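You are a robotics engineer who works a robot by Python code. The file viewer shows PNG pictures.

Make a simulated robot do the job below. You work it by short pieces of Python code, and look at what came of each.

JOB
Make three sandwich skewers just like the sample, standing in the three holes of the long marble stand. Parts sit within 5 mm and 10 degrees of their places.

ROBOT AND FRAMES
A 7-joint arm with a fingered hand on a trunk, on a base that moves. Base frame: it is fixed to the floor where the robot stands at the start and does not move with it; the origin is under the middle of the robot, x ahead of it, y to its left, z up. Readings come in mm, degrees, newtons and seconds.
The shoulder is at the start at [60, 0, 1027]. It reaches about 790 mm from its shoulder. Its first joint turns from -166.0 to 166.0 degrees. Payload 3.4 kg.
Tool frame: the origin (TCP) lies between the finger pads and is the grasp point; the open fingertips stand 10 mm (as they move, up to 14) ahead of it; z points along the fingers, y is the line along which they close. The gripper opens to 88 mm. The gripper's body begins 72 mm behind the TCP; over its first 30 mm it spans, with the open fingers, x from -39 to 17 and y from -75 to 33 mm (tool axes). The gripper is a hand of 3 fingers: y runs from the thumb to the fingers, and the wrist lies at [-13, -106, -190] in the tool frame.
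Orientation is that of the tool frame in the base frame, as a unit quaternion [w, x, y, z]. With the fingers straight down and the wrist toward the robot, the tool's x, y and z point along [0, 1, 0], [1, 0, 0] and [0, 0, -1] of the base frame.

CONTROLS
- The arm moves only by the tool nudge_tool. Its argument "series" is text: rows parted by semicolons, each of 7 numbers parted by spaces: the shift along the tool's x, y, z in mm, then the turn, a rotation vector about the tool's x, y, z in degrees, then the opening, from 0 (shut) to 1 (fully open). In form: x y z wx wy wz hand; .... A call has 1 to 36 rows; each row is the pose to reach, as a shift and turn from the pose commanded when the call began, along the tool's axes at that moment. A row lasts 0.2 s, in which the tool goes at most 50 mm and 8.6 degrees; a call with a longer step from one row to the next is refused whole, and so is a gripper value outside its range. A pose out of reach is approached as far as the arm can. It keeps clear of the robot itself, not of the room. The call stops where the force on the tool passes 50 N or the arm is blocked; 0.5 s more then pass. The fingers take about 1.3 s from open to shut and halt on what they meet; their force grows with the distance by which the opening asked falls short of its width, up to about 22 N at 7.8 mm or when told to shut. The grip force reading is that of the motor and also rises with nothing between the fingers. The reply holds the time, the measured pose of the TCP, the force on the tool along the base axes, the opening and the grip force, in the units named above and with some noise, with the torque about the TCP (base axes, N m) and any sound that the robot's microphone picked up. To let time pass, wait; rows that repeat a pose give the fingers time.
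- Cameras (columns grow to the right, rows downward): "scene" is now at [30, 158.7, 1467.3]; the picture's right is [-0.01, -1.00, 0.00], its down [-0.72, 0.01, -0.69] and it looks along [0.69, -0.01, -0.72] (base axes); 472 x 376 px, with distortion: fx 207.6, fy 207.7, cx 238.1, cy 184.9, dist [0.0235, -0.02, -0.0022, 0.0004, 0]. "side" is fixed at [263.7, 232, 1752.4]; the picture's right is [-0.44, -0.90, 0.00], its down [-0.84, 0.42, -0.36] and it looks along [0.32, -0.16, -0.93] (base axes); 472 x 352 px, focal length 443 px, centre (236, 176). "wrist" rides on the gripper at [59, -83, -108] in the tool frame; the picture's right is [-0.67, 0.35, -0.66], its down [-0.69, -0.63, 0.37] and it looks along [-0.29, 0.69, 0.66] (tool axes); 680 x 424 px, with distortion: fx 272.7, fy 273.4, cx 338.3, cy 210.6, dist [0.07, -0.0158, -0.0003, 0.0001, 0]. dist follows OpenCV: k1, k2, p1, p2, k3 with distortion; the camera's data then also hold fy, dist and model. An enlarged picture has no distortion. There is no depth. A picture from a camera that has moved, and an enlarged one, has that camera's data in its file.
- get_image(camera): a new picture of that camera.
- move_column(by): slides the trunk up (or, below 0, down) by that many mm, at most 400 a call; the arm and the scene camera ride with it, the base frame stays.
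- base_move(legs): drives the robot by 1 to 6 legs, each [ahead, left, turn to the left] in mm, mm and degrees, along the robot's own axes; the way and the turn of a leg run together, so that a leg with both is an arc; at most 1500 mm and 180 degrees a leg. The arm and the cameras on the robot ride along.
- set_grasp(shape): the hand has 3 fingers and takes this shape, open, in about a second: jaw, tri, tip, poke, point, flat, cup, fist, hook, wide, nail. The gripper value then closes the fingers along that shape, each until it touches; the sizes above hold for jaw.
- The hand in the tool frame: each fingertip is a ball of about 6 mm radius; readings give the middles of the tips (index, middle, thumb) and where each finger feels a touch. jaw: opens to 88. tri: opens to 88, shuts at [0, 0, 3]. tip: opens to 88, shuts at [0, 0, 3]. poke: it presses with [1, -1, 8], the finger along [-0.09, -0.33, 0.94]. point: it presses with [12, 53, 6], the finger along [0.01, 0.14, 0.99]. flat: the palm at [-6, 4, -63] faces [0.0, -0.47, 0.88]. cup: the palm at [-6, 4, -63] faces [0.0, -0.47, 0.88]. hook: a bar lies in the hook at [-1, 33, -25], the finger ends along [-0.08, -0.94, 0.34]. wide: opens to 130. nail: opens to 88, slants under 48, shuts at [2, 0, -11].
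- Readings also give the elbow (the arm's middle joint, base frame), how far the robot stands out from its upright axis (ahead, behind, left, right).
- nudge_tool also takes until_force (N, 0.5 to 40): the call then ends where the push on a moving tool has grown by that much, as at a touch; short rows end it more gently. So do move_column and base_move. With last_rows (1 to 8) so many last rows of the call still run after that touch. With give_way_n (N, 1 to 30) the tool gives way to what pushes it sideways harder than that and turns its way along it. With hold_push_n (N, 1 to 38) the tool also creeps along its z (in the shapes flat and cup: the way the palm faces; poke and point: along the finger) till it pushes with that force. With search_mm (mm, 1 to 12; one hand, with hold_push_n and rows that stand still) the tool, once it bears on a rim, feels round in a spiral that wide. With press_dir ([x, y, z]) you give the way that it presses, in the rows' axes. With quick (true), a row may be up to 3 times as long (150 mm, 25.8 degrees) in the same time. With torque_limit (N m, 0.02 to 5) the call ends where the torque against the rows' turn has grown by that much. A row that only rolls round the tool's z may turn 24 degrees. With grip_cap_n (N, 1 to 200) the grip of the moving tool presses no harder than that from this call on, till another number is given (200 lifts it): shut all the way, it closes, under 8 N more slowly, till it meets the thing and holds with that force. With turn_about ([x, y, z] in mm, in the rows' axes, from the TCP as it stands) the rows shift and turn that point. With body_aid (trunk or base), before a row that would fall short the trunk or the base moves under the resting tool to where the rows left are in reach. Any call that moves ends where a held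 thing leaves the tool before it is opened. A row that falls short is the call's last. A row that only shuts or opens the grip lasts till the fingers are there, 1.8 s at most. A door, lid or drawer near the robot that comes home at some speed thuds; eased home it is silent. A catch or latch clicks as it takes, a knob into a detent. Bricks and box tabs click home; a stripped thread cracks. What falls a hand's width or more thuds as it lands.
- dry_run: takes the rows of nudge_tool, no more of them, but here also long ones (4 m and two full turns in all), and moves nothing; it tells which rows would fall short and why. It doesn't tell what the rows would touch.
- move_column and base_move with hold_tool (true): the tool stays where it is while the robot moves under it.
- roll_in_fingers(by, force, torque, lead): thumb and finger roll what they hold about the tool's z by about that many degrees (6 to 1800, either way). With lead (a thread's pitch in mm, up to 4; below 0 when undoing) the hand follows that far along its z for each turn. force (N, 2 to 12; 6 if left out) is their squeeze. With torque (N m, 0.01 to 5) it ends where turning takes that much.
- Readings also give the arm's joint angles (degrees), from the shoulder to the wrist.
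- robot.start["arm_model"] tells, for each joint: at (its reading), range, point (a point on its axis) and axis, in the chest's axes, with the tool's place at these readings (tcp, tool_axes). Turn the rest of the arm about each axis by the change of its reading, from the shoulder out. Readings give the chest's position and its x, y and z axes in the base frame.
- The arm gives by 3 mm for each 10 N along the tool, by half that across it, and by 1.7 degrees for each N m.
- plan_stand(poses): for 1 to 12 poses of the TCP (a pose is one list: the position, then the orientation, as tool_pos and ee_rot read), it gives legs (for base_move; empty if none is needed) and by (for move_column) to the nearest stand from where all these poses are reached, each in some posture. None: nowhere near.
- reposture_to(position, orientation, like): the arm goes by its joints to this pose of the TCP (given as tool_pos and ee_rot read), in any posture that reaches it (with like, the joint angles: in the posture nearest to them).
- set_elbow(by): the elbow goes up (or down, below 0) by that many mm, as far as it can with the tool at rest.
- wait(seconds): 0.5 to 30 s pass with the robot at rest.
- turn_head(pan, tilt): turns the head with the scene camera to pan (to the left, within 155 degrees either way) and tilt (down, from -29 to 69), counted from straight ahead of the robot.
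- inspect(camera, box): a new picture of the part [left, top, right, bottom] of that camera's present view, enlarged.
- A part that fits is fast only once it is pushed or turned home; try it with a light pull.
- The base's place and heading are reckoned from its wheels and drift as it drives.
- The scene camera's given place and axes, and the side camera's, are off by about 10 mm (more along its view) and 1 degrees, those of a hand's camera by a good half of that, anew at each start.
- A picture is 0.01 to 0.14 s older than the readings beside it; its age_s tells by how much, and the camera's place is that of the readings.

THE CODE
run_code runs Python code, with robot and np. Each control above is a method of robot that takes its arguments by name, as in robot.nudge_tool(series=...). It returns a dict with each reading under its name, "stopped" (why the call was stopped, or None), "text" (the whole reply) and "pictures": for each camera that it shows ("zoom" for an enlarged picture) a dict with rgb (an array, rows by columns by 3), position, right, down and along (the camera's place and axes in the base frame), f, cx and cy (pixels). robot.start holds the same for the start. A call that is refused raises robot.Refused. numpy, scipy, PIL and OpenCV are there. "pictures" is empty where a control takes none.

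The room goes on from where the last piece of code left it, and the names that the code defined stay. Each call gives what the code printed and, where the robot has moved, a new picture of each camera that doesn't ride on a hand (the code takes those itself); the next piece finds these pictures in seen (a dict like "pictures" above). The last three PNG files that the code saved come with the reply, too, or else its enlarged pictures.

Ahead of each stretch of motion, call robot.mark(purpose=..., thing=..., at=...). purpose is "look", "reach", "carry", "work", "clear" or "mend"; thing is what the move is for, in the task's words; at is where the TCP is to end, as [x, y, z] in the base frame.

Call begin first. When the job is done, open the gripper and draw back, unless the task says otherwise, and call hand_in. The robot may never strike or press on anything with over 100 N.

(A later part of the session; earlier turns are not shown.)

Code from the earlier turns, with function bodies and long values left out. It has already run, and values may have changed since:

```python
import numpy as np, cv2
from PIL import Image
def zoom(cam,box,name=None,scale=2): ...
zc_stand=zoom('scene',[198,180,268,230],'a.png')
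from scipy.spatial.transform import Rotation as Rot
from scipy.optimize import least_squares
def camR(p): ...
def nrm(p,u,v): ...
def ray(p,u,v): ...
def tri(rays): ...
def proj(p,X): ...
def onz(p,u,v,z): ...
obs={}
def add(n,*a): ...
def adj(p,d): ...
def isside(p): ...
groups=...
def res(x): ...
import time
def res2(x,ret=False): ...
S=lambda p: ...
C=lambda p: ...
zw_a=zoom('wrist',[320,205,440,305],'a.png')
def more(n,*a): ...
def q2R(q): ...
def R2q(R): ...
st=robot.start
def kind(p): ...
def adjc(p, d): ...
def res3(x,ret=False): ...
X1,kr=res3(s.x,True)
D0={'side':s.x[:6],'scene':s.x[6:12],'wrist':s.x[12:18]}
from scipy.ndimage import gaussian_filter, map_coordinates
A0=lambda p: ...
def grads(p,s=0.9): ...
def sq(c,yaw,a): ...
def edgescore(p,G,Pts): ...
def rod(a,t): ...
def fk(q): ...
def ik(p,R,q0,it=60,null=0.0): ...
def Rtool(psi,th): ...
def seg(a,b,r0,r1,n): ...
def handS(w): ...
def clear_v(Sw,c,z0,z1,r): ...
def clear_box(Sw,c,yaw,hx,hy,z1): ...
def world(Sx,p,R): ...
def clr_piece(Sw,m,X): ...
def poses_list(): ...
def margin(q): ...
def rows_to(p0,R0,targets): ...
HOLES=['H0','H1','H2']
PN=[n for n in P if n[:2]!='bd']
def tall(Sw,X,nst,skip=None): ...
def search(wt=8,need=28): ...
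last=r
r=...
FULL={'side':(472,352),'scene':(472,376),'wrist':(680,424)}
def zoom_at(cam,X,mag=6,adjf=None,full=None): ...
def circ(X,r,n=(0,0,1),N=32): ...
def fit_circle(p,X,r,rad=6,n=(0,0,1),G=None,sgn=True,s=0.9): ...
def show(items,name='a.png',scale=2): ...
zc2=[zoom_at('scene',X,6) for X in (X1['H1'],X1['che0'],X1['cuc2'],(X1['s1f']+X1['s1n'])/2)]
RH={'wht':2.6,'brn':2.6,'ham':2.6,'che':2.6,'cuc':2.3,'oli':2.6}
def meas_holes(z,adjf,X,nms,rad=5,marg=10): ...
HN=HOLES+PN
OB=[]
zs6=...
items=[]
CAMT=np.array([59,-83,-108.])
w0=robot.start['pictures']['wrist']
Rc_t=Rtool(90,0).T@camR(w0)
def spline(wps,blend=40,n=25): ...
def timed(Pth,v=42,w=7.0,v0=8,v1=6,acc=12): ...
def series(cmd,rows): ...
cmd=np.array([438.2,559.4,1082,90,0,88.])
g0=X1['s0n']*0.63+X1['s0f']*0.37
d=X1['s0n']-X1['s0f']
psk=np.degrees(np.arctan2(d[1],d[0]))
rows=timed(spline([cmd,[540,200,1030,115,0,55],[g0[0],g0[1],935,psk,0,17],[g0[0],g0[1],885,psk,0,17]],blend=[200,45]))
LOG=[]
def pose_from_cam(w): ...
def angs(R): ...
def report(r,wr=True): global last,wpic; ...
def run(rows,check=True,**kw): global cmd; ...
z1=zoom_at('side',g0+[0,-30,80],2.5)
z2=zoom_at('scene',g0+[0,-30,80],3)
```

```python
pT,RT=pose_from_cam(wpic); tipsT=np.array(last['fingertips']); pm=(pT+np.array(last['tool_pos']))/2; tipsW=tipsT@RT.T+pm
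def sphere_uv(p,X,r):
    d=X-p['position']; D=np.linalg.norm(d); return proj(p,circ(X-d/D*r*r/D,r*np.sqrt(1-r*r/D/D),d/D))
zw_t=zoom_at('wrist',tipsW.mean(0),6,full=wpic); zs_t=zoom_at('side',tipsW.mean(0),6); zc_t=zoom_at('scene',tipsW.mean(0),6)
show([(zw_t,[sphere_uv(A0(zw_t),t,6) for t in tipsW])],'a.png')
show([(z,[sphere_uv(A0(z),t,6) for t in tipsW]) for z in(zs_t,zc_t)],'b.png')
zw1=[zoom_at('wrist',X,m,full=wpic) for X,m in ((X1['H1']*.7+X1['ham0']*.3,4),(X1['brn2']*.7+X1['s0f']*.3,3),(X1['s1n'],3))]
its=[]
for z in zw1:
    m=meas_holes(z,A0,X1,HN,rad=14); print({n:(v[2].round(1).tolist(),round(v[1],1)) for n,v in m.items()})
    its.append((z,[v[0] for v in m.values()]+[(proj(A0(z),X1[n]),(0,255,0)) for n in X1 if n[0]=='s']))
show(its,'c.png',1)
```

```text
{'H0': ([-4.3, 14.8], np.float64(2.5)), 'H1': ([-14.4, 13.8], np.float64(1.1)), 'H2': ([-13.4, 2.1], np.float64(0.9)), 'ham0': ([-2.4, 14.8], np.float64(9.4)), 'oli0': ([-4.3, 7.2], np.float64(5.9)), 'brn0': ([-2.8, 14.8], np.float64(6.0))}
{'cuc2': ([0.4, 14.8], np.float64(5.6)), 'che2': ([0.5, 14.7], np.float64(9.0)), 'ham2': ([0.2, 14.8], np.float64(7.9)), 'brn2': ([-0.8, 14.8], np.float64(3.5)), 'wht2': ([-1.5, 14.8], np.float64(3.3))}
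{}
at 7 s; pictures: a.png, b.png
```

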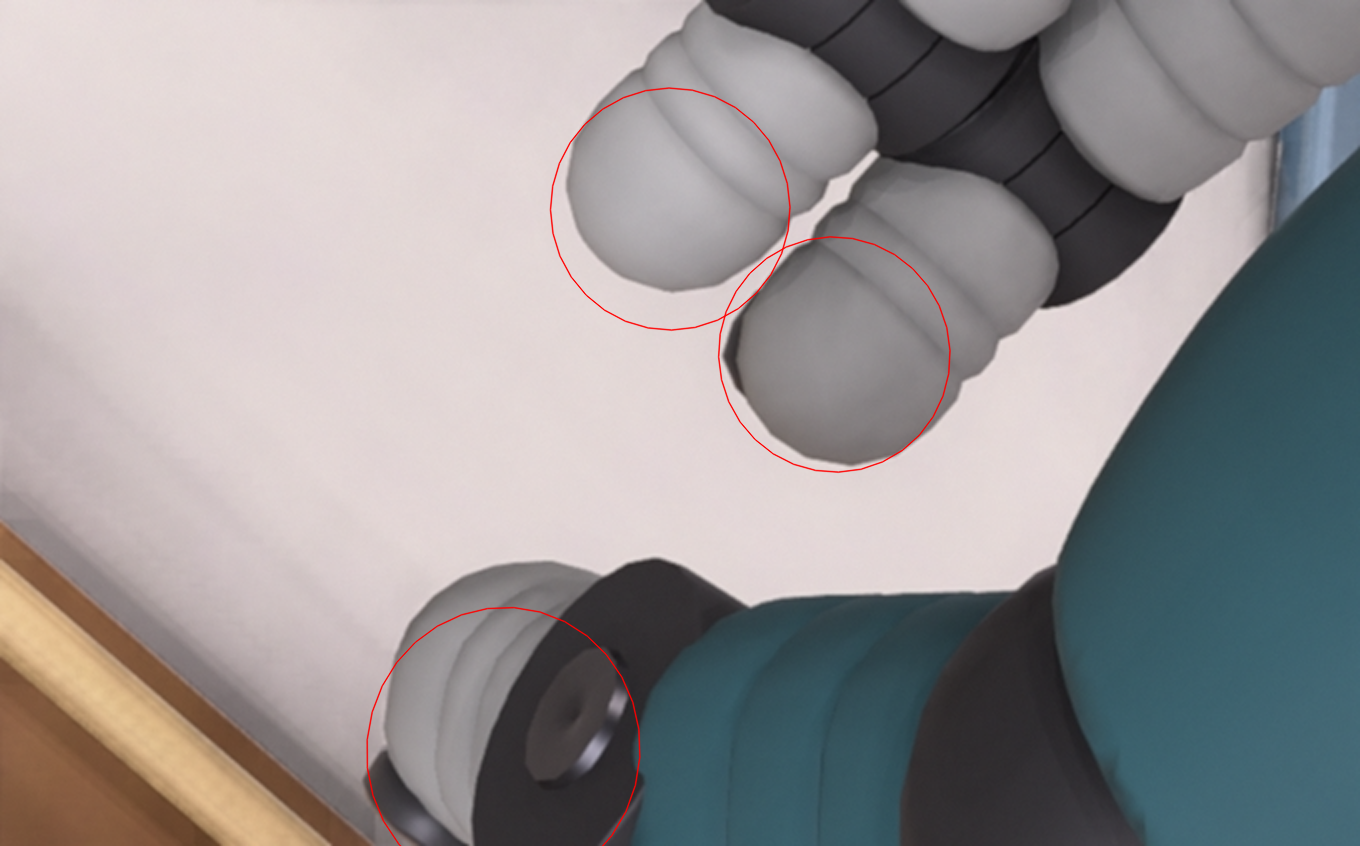

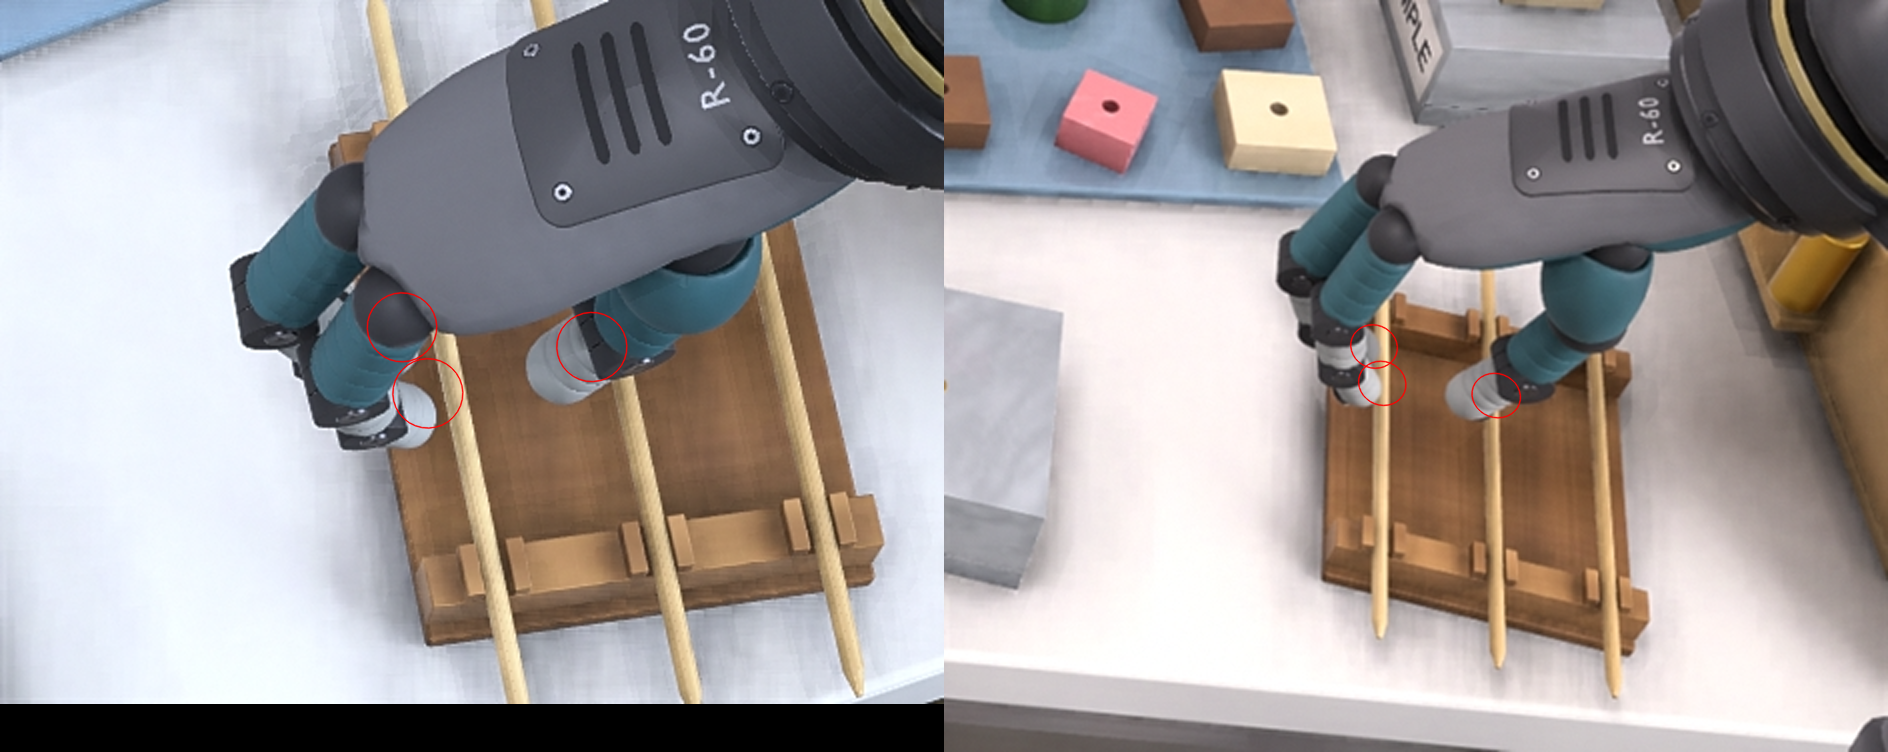

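```python
its=[];mw1=[]
for z in zw1:
    m=meas_holes(z,A0,X1,HN,rad=32); print({n:(v[2].round(1).tolist(),round(v[1],1)) for n,v in m.items()}); mw1.append(m)
    its.append((z,[v[0] for v in m.values()]+[(proj(A0(z),X1[n]),(0,255,0)) for n in X1 if n[0]=='s']))
for i,nm in enumerate('abc'): show([its[i]],nm+'.png',2)
```

```text
{'H0': ([-2.3, 18.6], np.float64(4.2)), 'H1': ([-1.9, 21.2], np.float64(4.7)), 'H2': ([-1.6, 26.1], np.float64(5.1)), 'ham0': ([-2.0, 15.6], np.float64(9.7)), 'oli0': ([-4.3, 7.2], np.float64(5.9)), 'brn0': ([-2.2, 16.5], np.float64(6.9))}
{'cuc2': ([0.6, 16.3], np.float64(6.2)), 'che2': ([0.5, 14.7], np.float64(9.0)), 'ham2': ([0.6, 16.7], np.float64(9.1)), 'brn2': ([0.2, 19.2], np.float64(7.1)), 'wht2': ([0.1, 21.0], np.float64(10.0))}
{}
at 7 s; pictures: a.png, b.png, c.png
```

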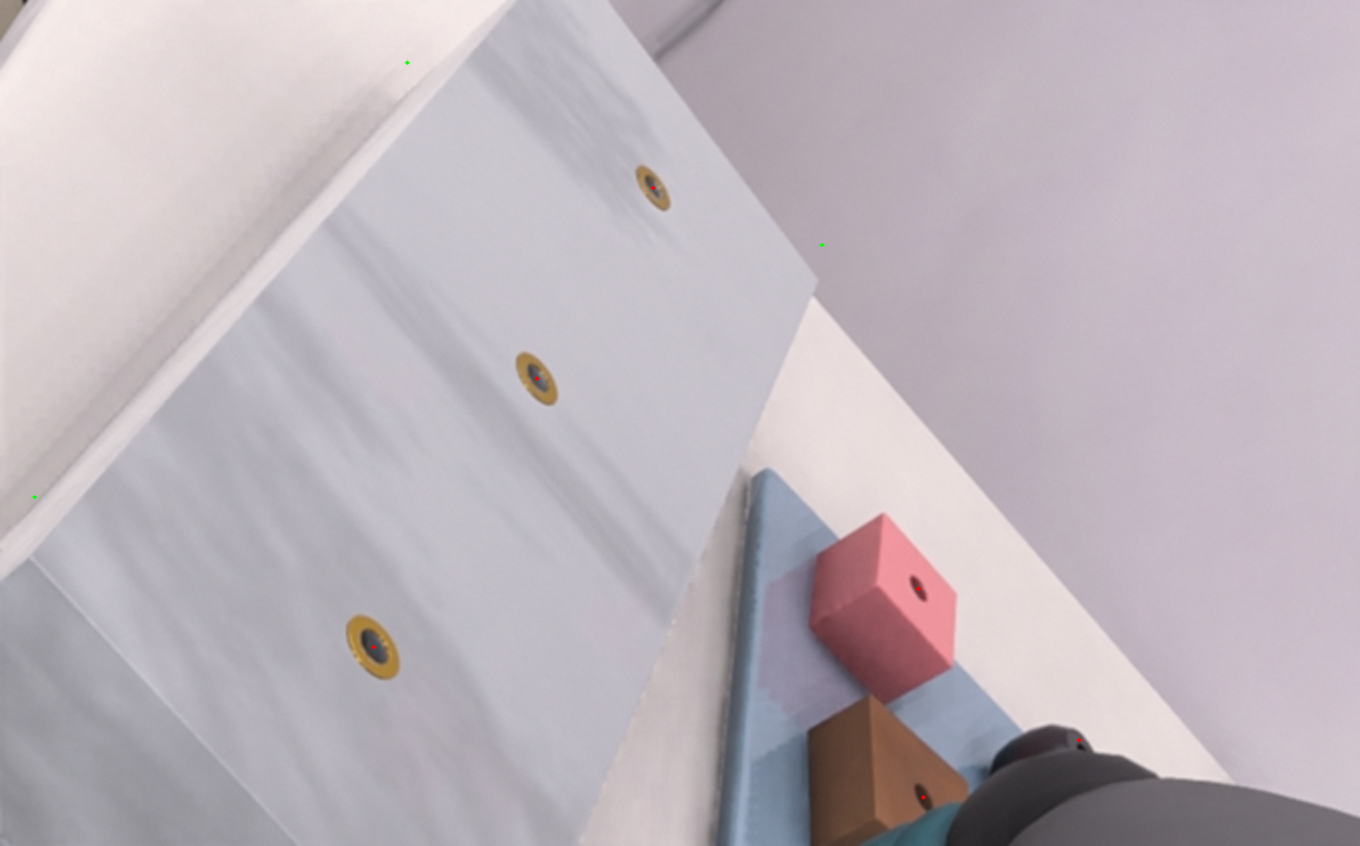

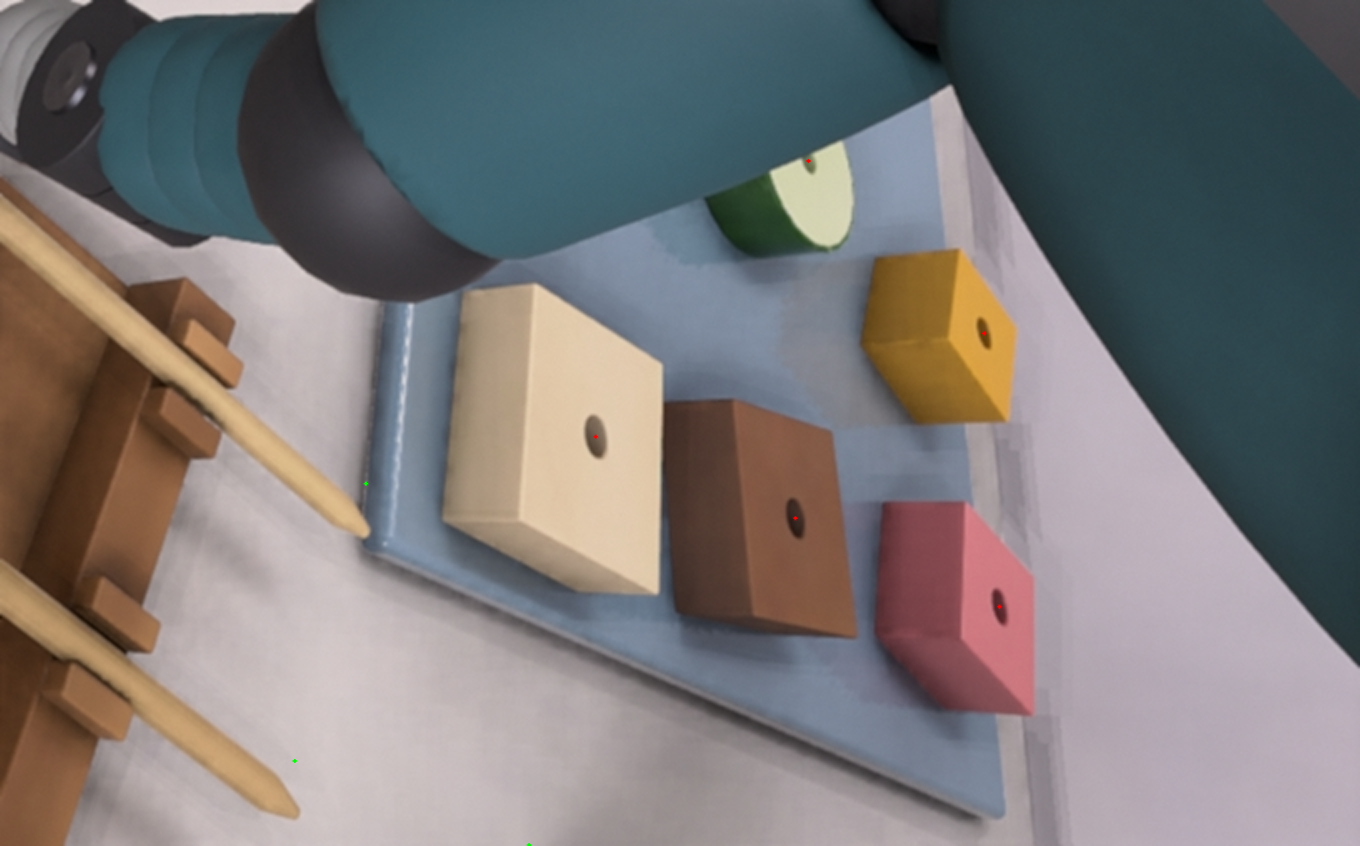

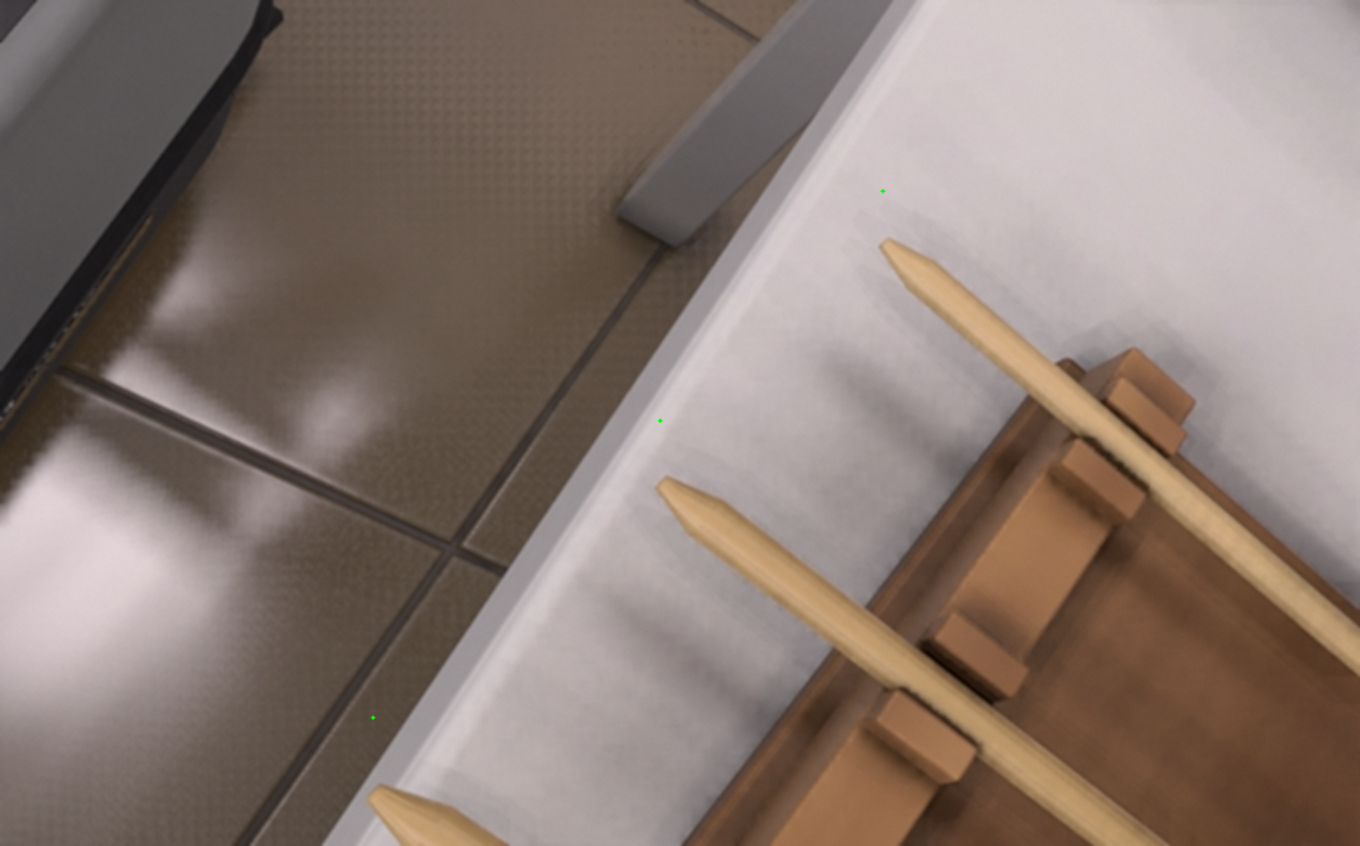

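```python
for z,m in zip(zw1,mw1):
    for n,v in m.items():
        if n not in('oli0','cuc2'): OB.append((n,z,v[0],0.3,'wrist1'))
for n,z,u,v in [('s0f',zw1[1],368,532),('s1f',zw1[1],297,813),('s0n',zw1[2],884,244),('s1n',zw1[2],661,483),('s2n',zw1[2],373,792),('st_a',zw1[0],818,281)]: OB.append((n,z,np.array([u,v])/2,1.0,'wrist1'))
for n,u,v in [('s0f',1303,151),('s1f',1407,174),('s2f',1509,196),('s0n',1301,568),('s1n',1420,598),('s2n',1537,628)]: OB.append((n,zc2[3],np.array([u-944,v])/2,0.7,'scene1'))
for n,z,u,v,sg,g in [('f1_0',zw_t,680,180,2,'wrist1'),('f1_1',zw_t,845,354,2,'wrist1'),('f1_2',zw_t,520,697,5,'wrist1'),('f1_0',zs_t,403,414,1.2,'side'),('f1_2',zs_t,561,369,1.2,'side'),('f1_0',zc_t,413,383,1.2,'scene1'),('f1_2',zc_t,526,396,1.2,'scene1')]: OB.append((n,z,np.array([u,v])/2,sg,g))
STATE={'wrist1':(pT,RT,np.array(last['tool_pos']),q2R(last['ee_rot'])),'wrist0':(*pose_from_cam(w0),np.array(st['tool_pos']),q2R(st['ee_rot']))}
TIPP={'f1_%d'%i:('wrist1',tipsT[i]) for i in range(3)}
scene1_ref=zc2[0]; print(zc_t['position'],zc_t['along'],zc2[0]['position'],zc2[0]['along'])
rv=lambda d: Rot.from_rotvec(np.radians(d)).as_matrix()
CP={'side':D0['side'].copy(),'scene':D0['scene'].copy(),'wrist':D0['wrist'].copy(),'stand0':np.zeros(6)}
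XB={n:X1[n].copy() for n in X1}
for n,(g,t) in TIPP.items(): XB[n]=STATE[g][0]+STATE[g][1]@t
REF={'side':zs6[0],'scene0':zc_stand,'scene1':scene1_ref,'wrist0':zw_a,'wrist1':zw1[0]}
def tool_of(g,CP):
    d=CP.get(g,np.zeros(6)); return STATE[g][0]+d[:3],rv(d[3:])@STATE[g][1]
def campose(g,CP):
    k='side' if g=='side' else g[:5]; p=REF[g]; pos=np.array(p['position']);R=p.setdefault('_R',camR(p))
    if k=='wrist':
        t,Rt=tool_of(g,CP); pos=t+Rt@CAMT; R=Rt@Rc_t
    d=CP[k]; pos=pos+R@d[:3]; R=R@rv(d[3:])
    if g in('scene0','wrist0'):
        d=CP['stand0'];Q=rv(d[3:]);c=np.array([0,0,1000.]);pos=c+Q@(pos-c)+d[:3];R=Q@R
    return pos,R
PRI={'side':[7,7,10,.7,.7,.7],'scene':[7,7,10,.7,.7,.7],'wrist':[4,4,7,.45,.45,.45],'stand0':[2,2,.7,.05,.05,.2]}
def BA(verbose=True):
    global CP,XB
    for g in STATE: CP.setdefault(g,np.zeros(6))
    ck=list(CP);pn=sorted({o[0] for o in OB});pi={n:i for i,n in enumerate(pn)};gs=sorted({o[4] for o in OB});gi={g:i for i,g in enumerate(gs)}
    ip=np.array([pi[o[0]] for o in OB]);ig=np.array([gi[o[4]] for o in OB]);xy=np.array([nrm(o[1],*o[2])[:2] for o in OB]);wt=np.array([o[1]['f']/o[3] for o in OB])[:,None]
    grp=[[pi[n] for n in g if n in pi] for g in groups]; gsig=[0.6 if g[0][:2] in('H0','st','bd','rk','sa') else 0.3 for g in groups]
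    def un(x): return {k:x[6*i:6*i+6] for i,k in enumerate(ck)},x[6*len(ck):].reshape(-1,3)
    def f(x,parts=False):
        C_,X=un(x); cp=[campose(g,C_) for g in gs]; Pp=np.array([c[0] for c in cp]);Rr=np.array([c[1] for c in cp])
        c=np.einsum('ni,nij->nj',X[ip]-Pp[ig],Rr[ig]); e=(c[:,:2]/c[:,2:]-xy)*wt; r=[e.ravel()]
        for k in ck:
            if k in PRI: r.append(C_[k]/PRI[k])
            else:
                t,Rt=tool_of(k,C_); r+=[C_[k]/[1,1,1,.13,.13,.13],(t-STATE[k][2])/1.0,np.degrees(Rot.from_matrix(Rt@STATE[k][3].T).as_rotvec())/.15]
        for g,s_ in zip(grp,gsig): r.append((X[g,2]-X[g,2].mean())/s_)
        for n,(g,t) in TIPP.items():
            p,R=tool_of(g,C_); r.append((R.T@(X[pi[n]]-p)-t)/0.7)
        return e if parts else np.concatenate(r)
    x0=np.r_[np.concatenate([CP[k] for k in ck]),np.array([XB[n] for n in pn]).ravel()]
    s=least_squares(f,x0,loss='soft_l1',x_scale='jac',max_nfev=60); CP,X=un(s.x); XB.update(dict(zip(pn,X))); e=f(s.x,True)
    cov=np.linalg.inv(s.jac.T@s.jac); sd=np.sqrt(np.diag(cov))
    if verbose:
        print('cost',s.cost,s.nfev,{g:round(float(np.sqrt((e[ig==i]**2).mean())),2) for g,i in gi.items()})
        for i,k in enumerate(ck): print(k,CP[k],'sd',sd[6*i:6*i+6])
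        print('bad',[(o[0],o[4],ee.round(1).tolist()) for o,ee in zip(OB,e) if np.abs(ee).max()>3])
        for n,(g,t) in TIPP.items():
            p,R=tool_of(g,CP); print(n,R.T@(XB[n]-p),t)
t0=time.time();BA();print(time.time()-t0)
for n in HN+['s0f','s0n','s1f','s1n','s2f','s2n','st_c0','bd_c','sa_tip','sa_oli']: print(n,XB[n])
print(tool_of('wrist1',CP)[0],angs(tool_of('wrist1',CP)[1]))
```

```text
[ 115.2  283.2 1467.5] [ 0.69 -0.01 -0.72] [ 114.8  285.5 1467.3] [ 0.69 -0.01 -0.72]
cost 43.696199769947356 33 {'scene0': 0.41, 'scene1': 0.58, 'side': 0.39, 'wrist0': 0.42, 'wrist1': 0.3}
side [ 2.08 -1.72 -0.09 -0.31  0.38 -0.08] sd [1.89 2.02 2.28 0.12 0.11 0.14]
scene [ 4.49  5.77 -7.38  0.16  0.01  0.54] sd [1.38 1.31 1.95 0.09 0.1  0.11]
wrist [ -2.92  -4.17 -13.1    0.55  -0.03  -0.47] sd [0.6  0.71 1.08 0.12 0.11 0.12]
stand0 [-0.73 -0.61  0.13  0.   -0.04 -0.03] sd [0.43 0.53 0.5  0.04 0.04 0.03]
wrist1 [-0.83 -0.18  0.13  0.02 -0.08  0.  ] sd [0.95 0.73 0.64 0.09 0.1  0.08]
wrist0 [ 0.14 -0.16 -0.78 -0.05 -0.03  0.1 ] sd [0.7  0.7  0.75 0.09 0.09 0.09]
bad []
f1_0 [ 4.57 13.55  2.33] [ 4.2 13.3  2.5]
f1_1 [-9.67 14.5   3.9 ] [-8.9 15.2  3.8]
f1_2 [  0.32 -15.77   1.79] [  0.2 -16.3   1.7]
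7.437036752700806
H0 [554.72 241.23 861.1 ]
H1 [532.81 169.3  861.15]
H2 [510.92  97.37 861.22]
cuc0 [754.26 236.09 840.96]
cuc1 [760.52 170.92 840.94]
cuc2 [696.66  16.7  841.02]
che0 [709.98 155.83 844.66]
che1 [764.19  92.85 844.61]
che2 [749.07  -1.61 844.68]
ham0 [653.81 242.66 842.73]
ham1 [629.89  12.34 842.63]
ham2 [743.02 -47.88 842.75]
oli0 [705.78 236.24 844.88]
oli1 [716.89 193.13 844.97]
oli2 [702.52  62.34 844.98]
brn0 [654.42 189.8  840.84]
brn1 [640.85  66.06 840.77]
brn2 [681.52 -44.81 840.73]
wht0 [651.02 120.69 840.75]
wht1 [715.96 105.35 840.68]
wht2 [628.86 -43.47 840.69]
s0f [582.58 -63.58 839.01]
s0n [439.37 -16.88 838.87]
s1f [572.95 -93.21 838.89]
s1n [429.61 -46.44 838.88]
s2f [ 563.61 -122.    838.88]
s2n [420.18 -75.03 838.9 ]
st_c0 [466.74  74.4  821.4 ]
bd_c [601.44 -62.12 826.34]
sa_tip [ 669.87 -136.75  981.11]
sa_oli [ 667.74 -135.83  956.36]
[492.77 -28.45 885.93] [161.79  -0.03  -0.13]
at 7 s; pictures: none, as the robot has not moved
```

```python
def AD(p):
    k=kind(p); return adjc(p,CP[k])
z=zoom_at('scene',XB['H1'],6,AD); z2=zoom_at('scene',XB['cuc2'],6,AD)
for zz in(z,z2):
    m=meas_holes(zz,AD,XB,HN); print('reported pose',np.array([v[2] for v in m.values()]).mean(0))
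    zo=dict(zz); zo.update({k:scene1_ref[k] for k in('position','right','down','along')})
    m2=meas_holes(zo,AD,XB,HN); print('old pose',np.array([v[2] for v in m2.values()]).mean(0))
    for n,v in m.items(): OB.append((n,zz,v[0],0.6 if n[:3]=='oli' else 0.25,'scene2'))
print(np.degrees(Rot.from_matrix(camR(z)@camR(scene1_ref).T).as_rotvec()))
OB=[(o[0],o[1],o[2],o[3],'scene2') if o[1] is zc_t else o for o in OB]; REF['scene2']=z
BA()
for n in ['H0','H2','ham2','s0f','s0n','st_c0','bd_c']: print(n,XB[n])
print(tool_of('wrist1',CP)[0],angs(tool_of('wrist1',CP)[1]))
```

```text
reported pose [0.01 0.07]
old pose [-2.09  0.29]
reported pose [0.03 0.01]
old pose [-1.77 -0.02]
[0.08 0.02 0.01]
cost 43.34846792618502 6 {'scene0': 0.41, 'scene1': 0.53, 'scene2': 0.33, 'side': 0.38, 'wrist0': 0.42, 'wrist1': 0.31}
side [ 2.19 -1.85  0.66 -0.32  0.36 -0.08] sd [1.86 2.   2.15 0.12 0.11 0.14]
scene [ 4.53  5.96 -6.64  0.16  0.    0.55] sd [1.37 1.27 1.82 0.09 0.1  0.11]
wrist [ -2.94  -4.08 -12.6    0.55  -0.03  -0.47] sd [0.6  0.71 0.97 0.12 0.11 0.12]
stand0 [-0.7  -0.58  0.14  0.   -0.03 -0.03] sd [0.42 0.51 0.49 0.04 0.04 0.03]
wrist1 [-0.84 -0.2   0.15  0.02 -0.08  0.  ] sd [0.95 0.73 0.64 0.08 0.1  0.08]
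wrist0 [ 0.14 -0.14 -0.8  -0.05 -0.03  0.1 ] sd [0.7  0.7  0.74 0.09 0.09 0.09]
bad []
f1_0 [ 4.56 13.53  2.35] [ 4.2 13.3  2.5]
f1_1 [-9.62 14.46  3.92] [-8.9 15.2  3.8]
f1_2 [  0.33 -15.74   1.74] [  0.2 -16.3   1.7]
H0 [554.88 241.25 860.79]
H2 [511.1   97.46 860.93]
ham2 [743.08 -47.71 842.43]
s0f [582.73 -63.41 838.72]
s0n [439.59 -16.73 838.57]
st_c0 [466.93  74.49 821.12]
bd_c [601.56 -61.95 826.06]
[492.75 -28.47 885.95] [161.79  -0.02  -0.13]
at 7 s; pictures: 074_zoom.png, 076_zoom.png
```

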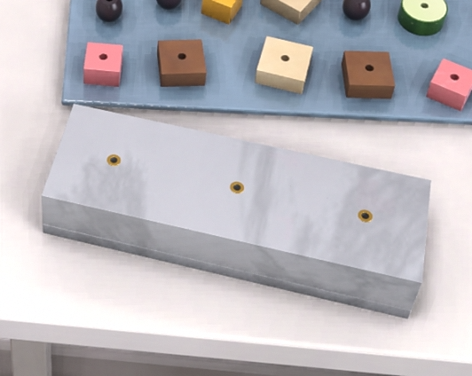

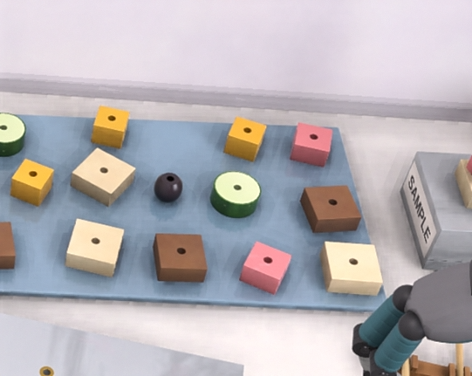

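```python
TOFF=np.array([0.,0,0]) # tool-frame offset of the true TCP from the camera-derived one
TOFF=RT.T@(tool_of('wrist1',CP)[0]-pT); print(TOFF)
CAMT_RAW=CAMT.copy()
def cur():
    p,R=pose_from_cam(wpic); return p+R@TOFF,R
def sync():
    global cmd
    p,R=cur(); cmd=np.r_[p,cmd[3:]]
sync()
g=XB['s0n']*0.63+XB['s0f']*0.37; d=XB['s0n']-XB['s0f']; psk=np.degrees(np.arctan2(d[1],d[0])); g=g+Rtool(psk,0)@[0,0.5,-2.7]; print(g,psk)
rows=timed(spline([cmd,[g[0],g[1],862,psk,0,17],[*g,psk,0,17]],blend=15),v=14,v1=3,acc=5); print(rows)
robot.mark(purpose='reach',thing='skewer',at=[float(v) for v in g])
run(rows,until_force=6)
print(cur()[0]-g)
zw=zoom_at('wrist',g,3,AD,wpic); zs=zoom_at('side',g,6,AD); zc=zoom_at('scene',g,6,AD)
show([(zw,[])],'a.png');show([(zs,[]),(zc,[])],'b.png')
```

```text
[ 0.73 -0.45 -0.15]
[492.71 -33.53 841.32] 161.94003562647458
[[492.74 -29.67 880.27 161.85   0.    17.  ]
 [492.73 -31.61 870.41 161.89   0.    17.  ]
 [492.71 -33.04 858.82 161.93   0.    17.  ]
 [492.71 -33.49 850.04 161.94   0.    17.  ]
 [492.71 -33.53 844.19 161.94   0.    17.  ]
 [492.71 -33.53 841.32 161.94   0.    17.  ]]
stop: None | t 8.9 cmd [492.71 -33.53 841.32 161.94   0.    17.  ] 
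 meas [492.1 -34.3 841.4] [161.81  -0.02  -0.11] cam [492.67 -33.97 841.8 ] [161.63   0.    -0.14] 
 F [-0.3, 0.3, -0.4] w 17.7 gf 0.1 tips [[4.2, 13.3, 2.5], [-8.9, 15.2, 3.8], [0.4, -15.7, 1.1]] 
 q [39.7, 34.1, 0.9, 100.1, 37.4, 66.0, -132.5] elbow [277.7, 13.0, 1222.7] chest [85.1, 127.2, 1026.7]
  >> joints allow a turn about the tool's z of: [80.0, -120.0]
[-0.87 -0.64  0.63]
at 9 s; pictures: scene, side, a.png, b.png
```

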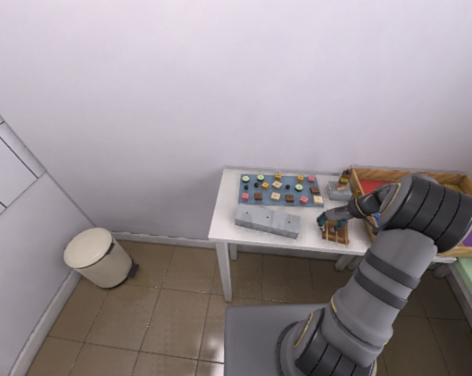

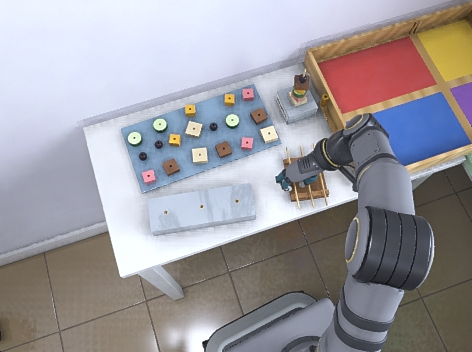

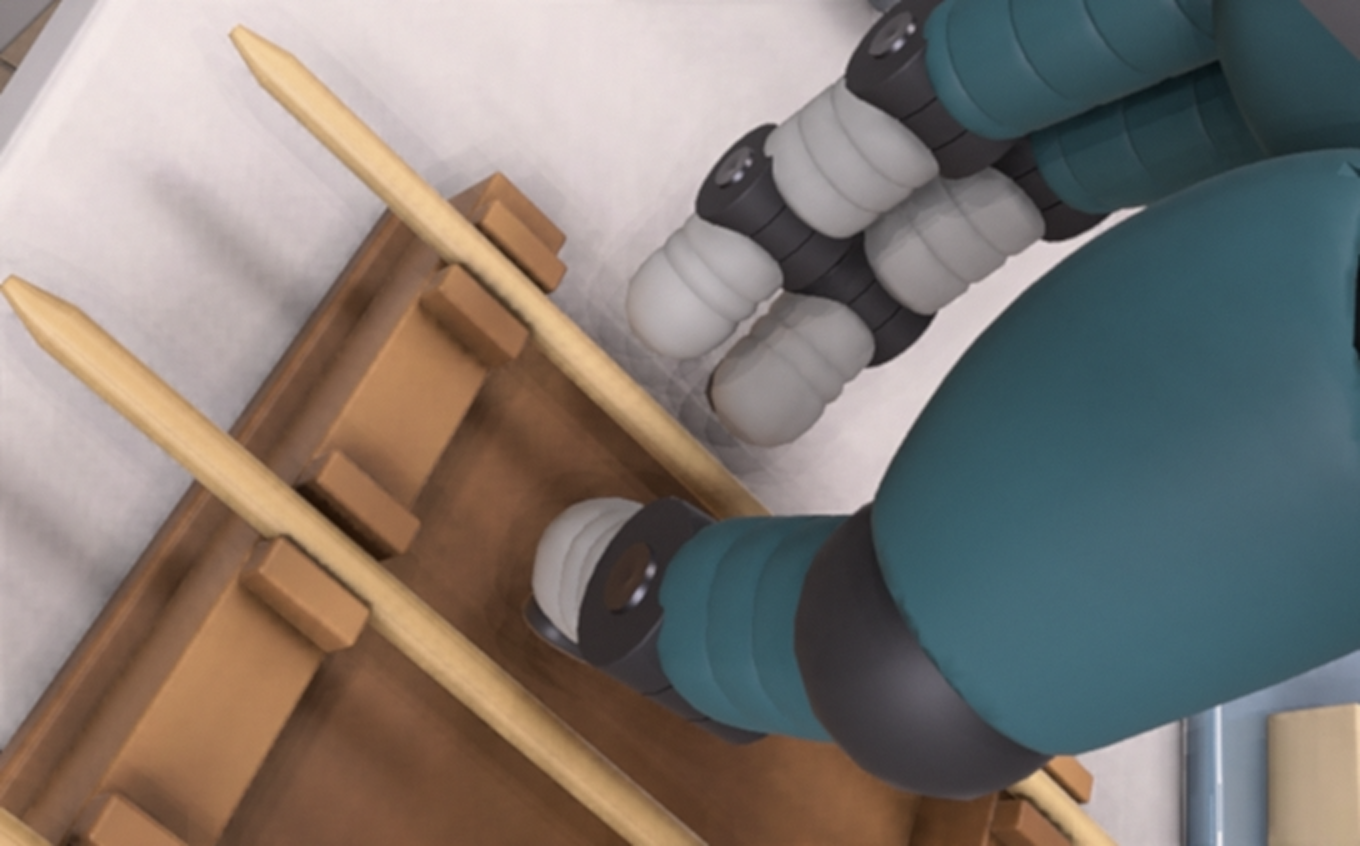

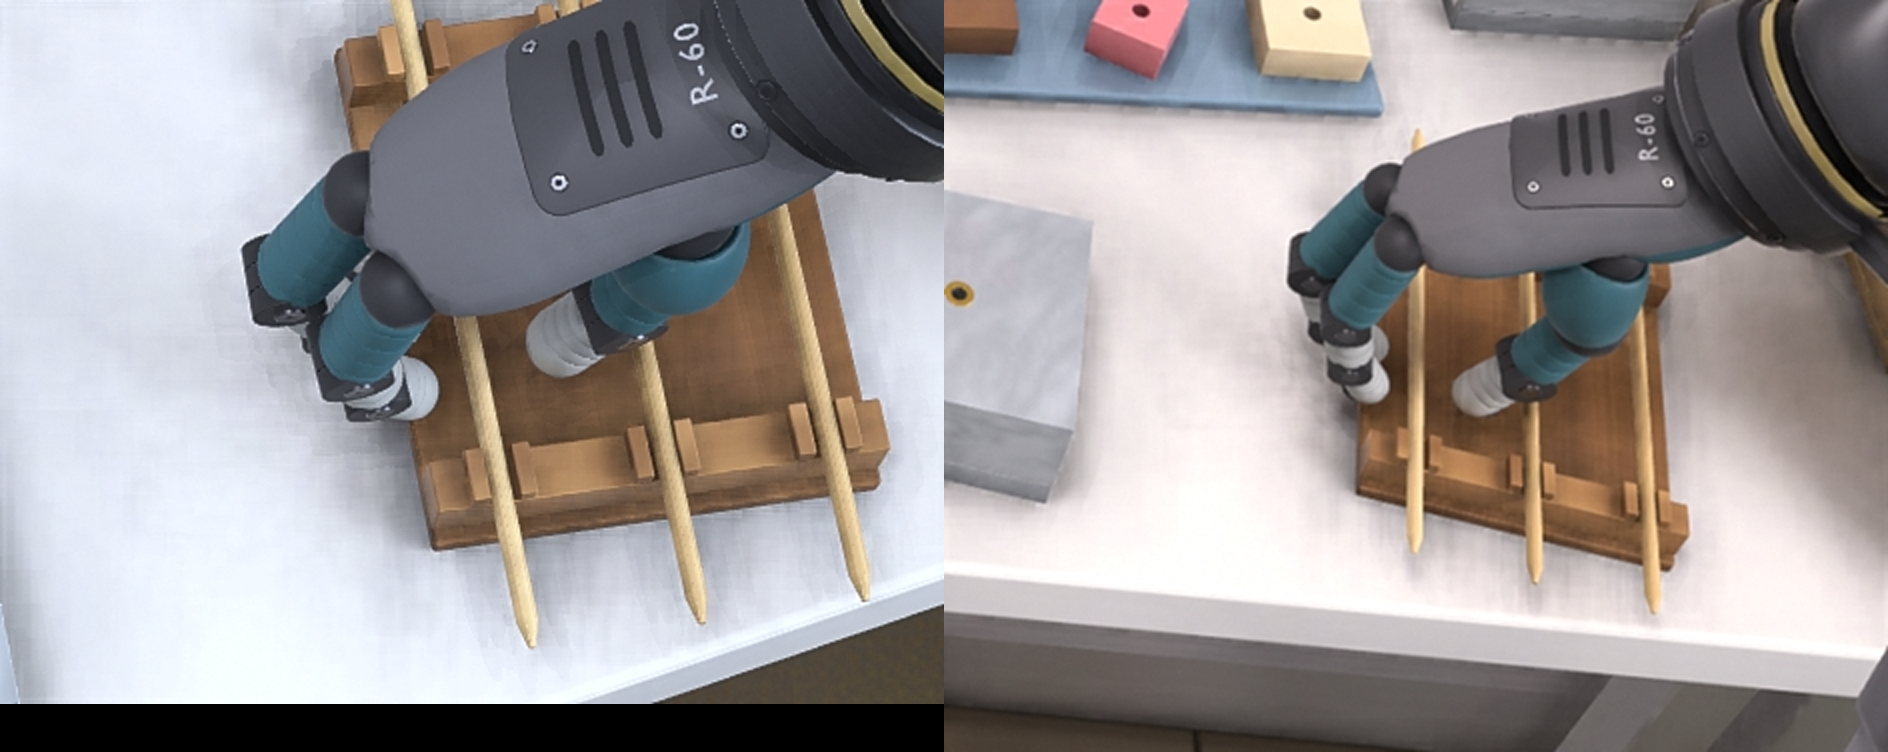

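```python
MOVED=set()
WOB=[] # wrist observations of static landmarks
def collect(tol=1.6,mag=3,cams=('wrist',),verbose=True):
    out=[]
    for cam in cams:
        full=wpic if cam=='wrist' else robot.get_image(camera=cam)['pictures'][cam]; Wd,Hh=FULL[cam]; p=AD(full); mg=mag if cam=='wrist' else 6
        todo=[]
        for n in HN:
            if n in MOVED: continue
            c=(XB[n]-p['position'])@camR(p)
            if c[2]<40 or np.hypot(c[0],c[1])/c[2]>1.15: continue
            u,v=proj(p,XB[n])[0]; el=(p['position'][2]-XB[n][2])/np.linalg.norm(c)
            if 12<u<Wd-12 and 12<v<Hh-12 and el>0.25: todo.append(n)
        while todo:
            n0=todo[0]; uv=proj(p,np.array([XB[n] for n in todo])); near=[n for n,q in zip(todo,uv) if abs(q[0]-uv[0,0])<Wd/mg*.55 and abs(q[1]-uv[0,1])<Hh/mg*.55]
            z=zoom_at(cam,(np.mean([XB[n] for n in near],0)+XB[n0])/2,mg,AD,full); pz=AD(z)
            rad=float(np.clip(2.5*z['f']/np.linalg.norm(XB[n0]-p['position']),3,14)); m=meas_holes(z,AD,XB,todo,rad=rad)
            for n,v in m.items():
                mm=np.linalg.norm(v[2])/z['f']*((XB[n]-pz['position'])@pz['along']); need={'H':3.6,'w':8,'b':5.8,'h':7.5,'o':5.5}.get(n[0],7.5)
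                if mm<tol and v[1]>need: out.append((n,z,v[0],v[2]/z['f']*((XB[n]-pz['position'])@pz['along']),cam))
            todo=[n for n in todo[1:] if n not in m]
    if verbose: print('landmarks',{o[4][0]+':'+o[0]:o[3].round(1).tolist() for o in out})
    WOB.extend(out); return out
collect()
def grip(w,**kw):
    c=cmd.copy(); c[5]=w; return run([c],check=False,**kw)
grip(0,grip_cap_n=10)
zw=zoom_at('wrist',g,3,AD,wpic); zs=zoom_at('side',g,6,AD); zc=zoom_at('scene',g,6,AD)
show([(zw,[])],'a.png');show([(zs,[]),(zc,[])],'b.png')
```

```text
landmarks {'w:H1': [0.2, 0.1], 'w:H2': [0.2, -0.2], 'w:ham0': [0.3, 0.4], 'w:brn0': [0.1, 0.3], 'w:brn2': [0.4, 0.2], 'w:wht2': [0.3, 0.1]}
stop: None | t 10.4 cmd [492.71 -33.53 841.32 161.94   0.     0.  ] 
 meas [492.  -34.3 841.5] [161.81  -0.13  -0.1 ] cam [492.51 -34.01 842.01] [161.63  -0.03  -0.16] 
 F [-0.2, 0.2, 0.5] w 1.5 gf 10.5 tips [[2.9, 4.1, 2.6], [-10.1, 4.5, 2.7], [0.5, -5.6, 2.2]] 
 q [39.7, 34.1, 0.9, 100.1, 37.4, 66.0, -132.6] elbow [281.0, 14.2, 1223.1] chest [85.0, 127.2, 1026.7]
  >> mean force: [-0.17, 0.02, 0.22]
  >> touch: [[5.4, 1.7, 4.3], [-10.0, 0.5, 4.1], [0.0, -1.7, 2.9]]
  >> joints allow a turn about the tool's z of: [80.0, -120.0]
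at 10 s; pictures: scene, side, a.png, b.png
```

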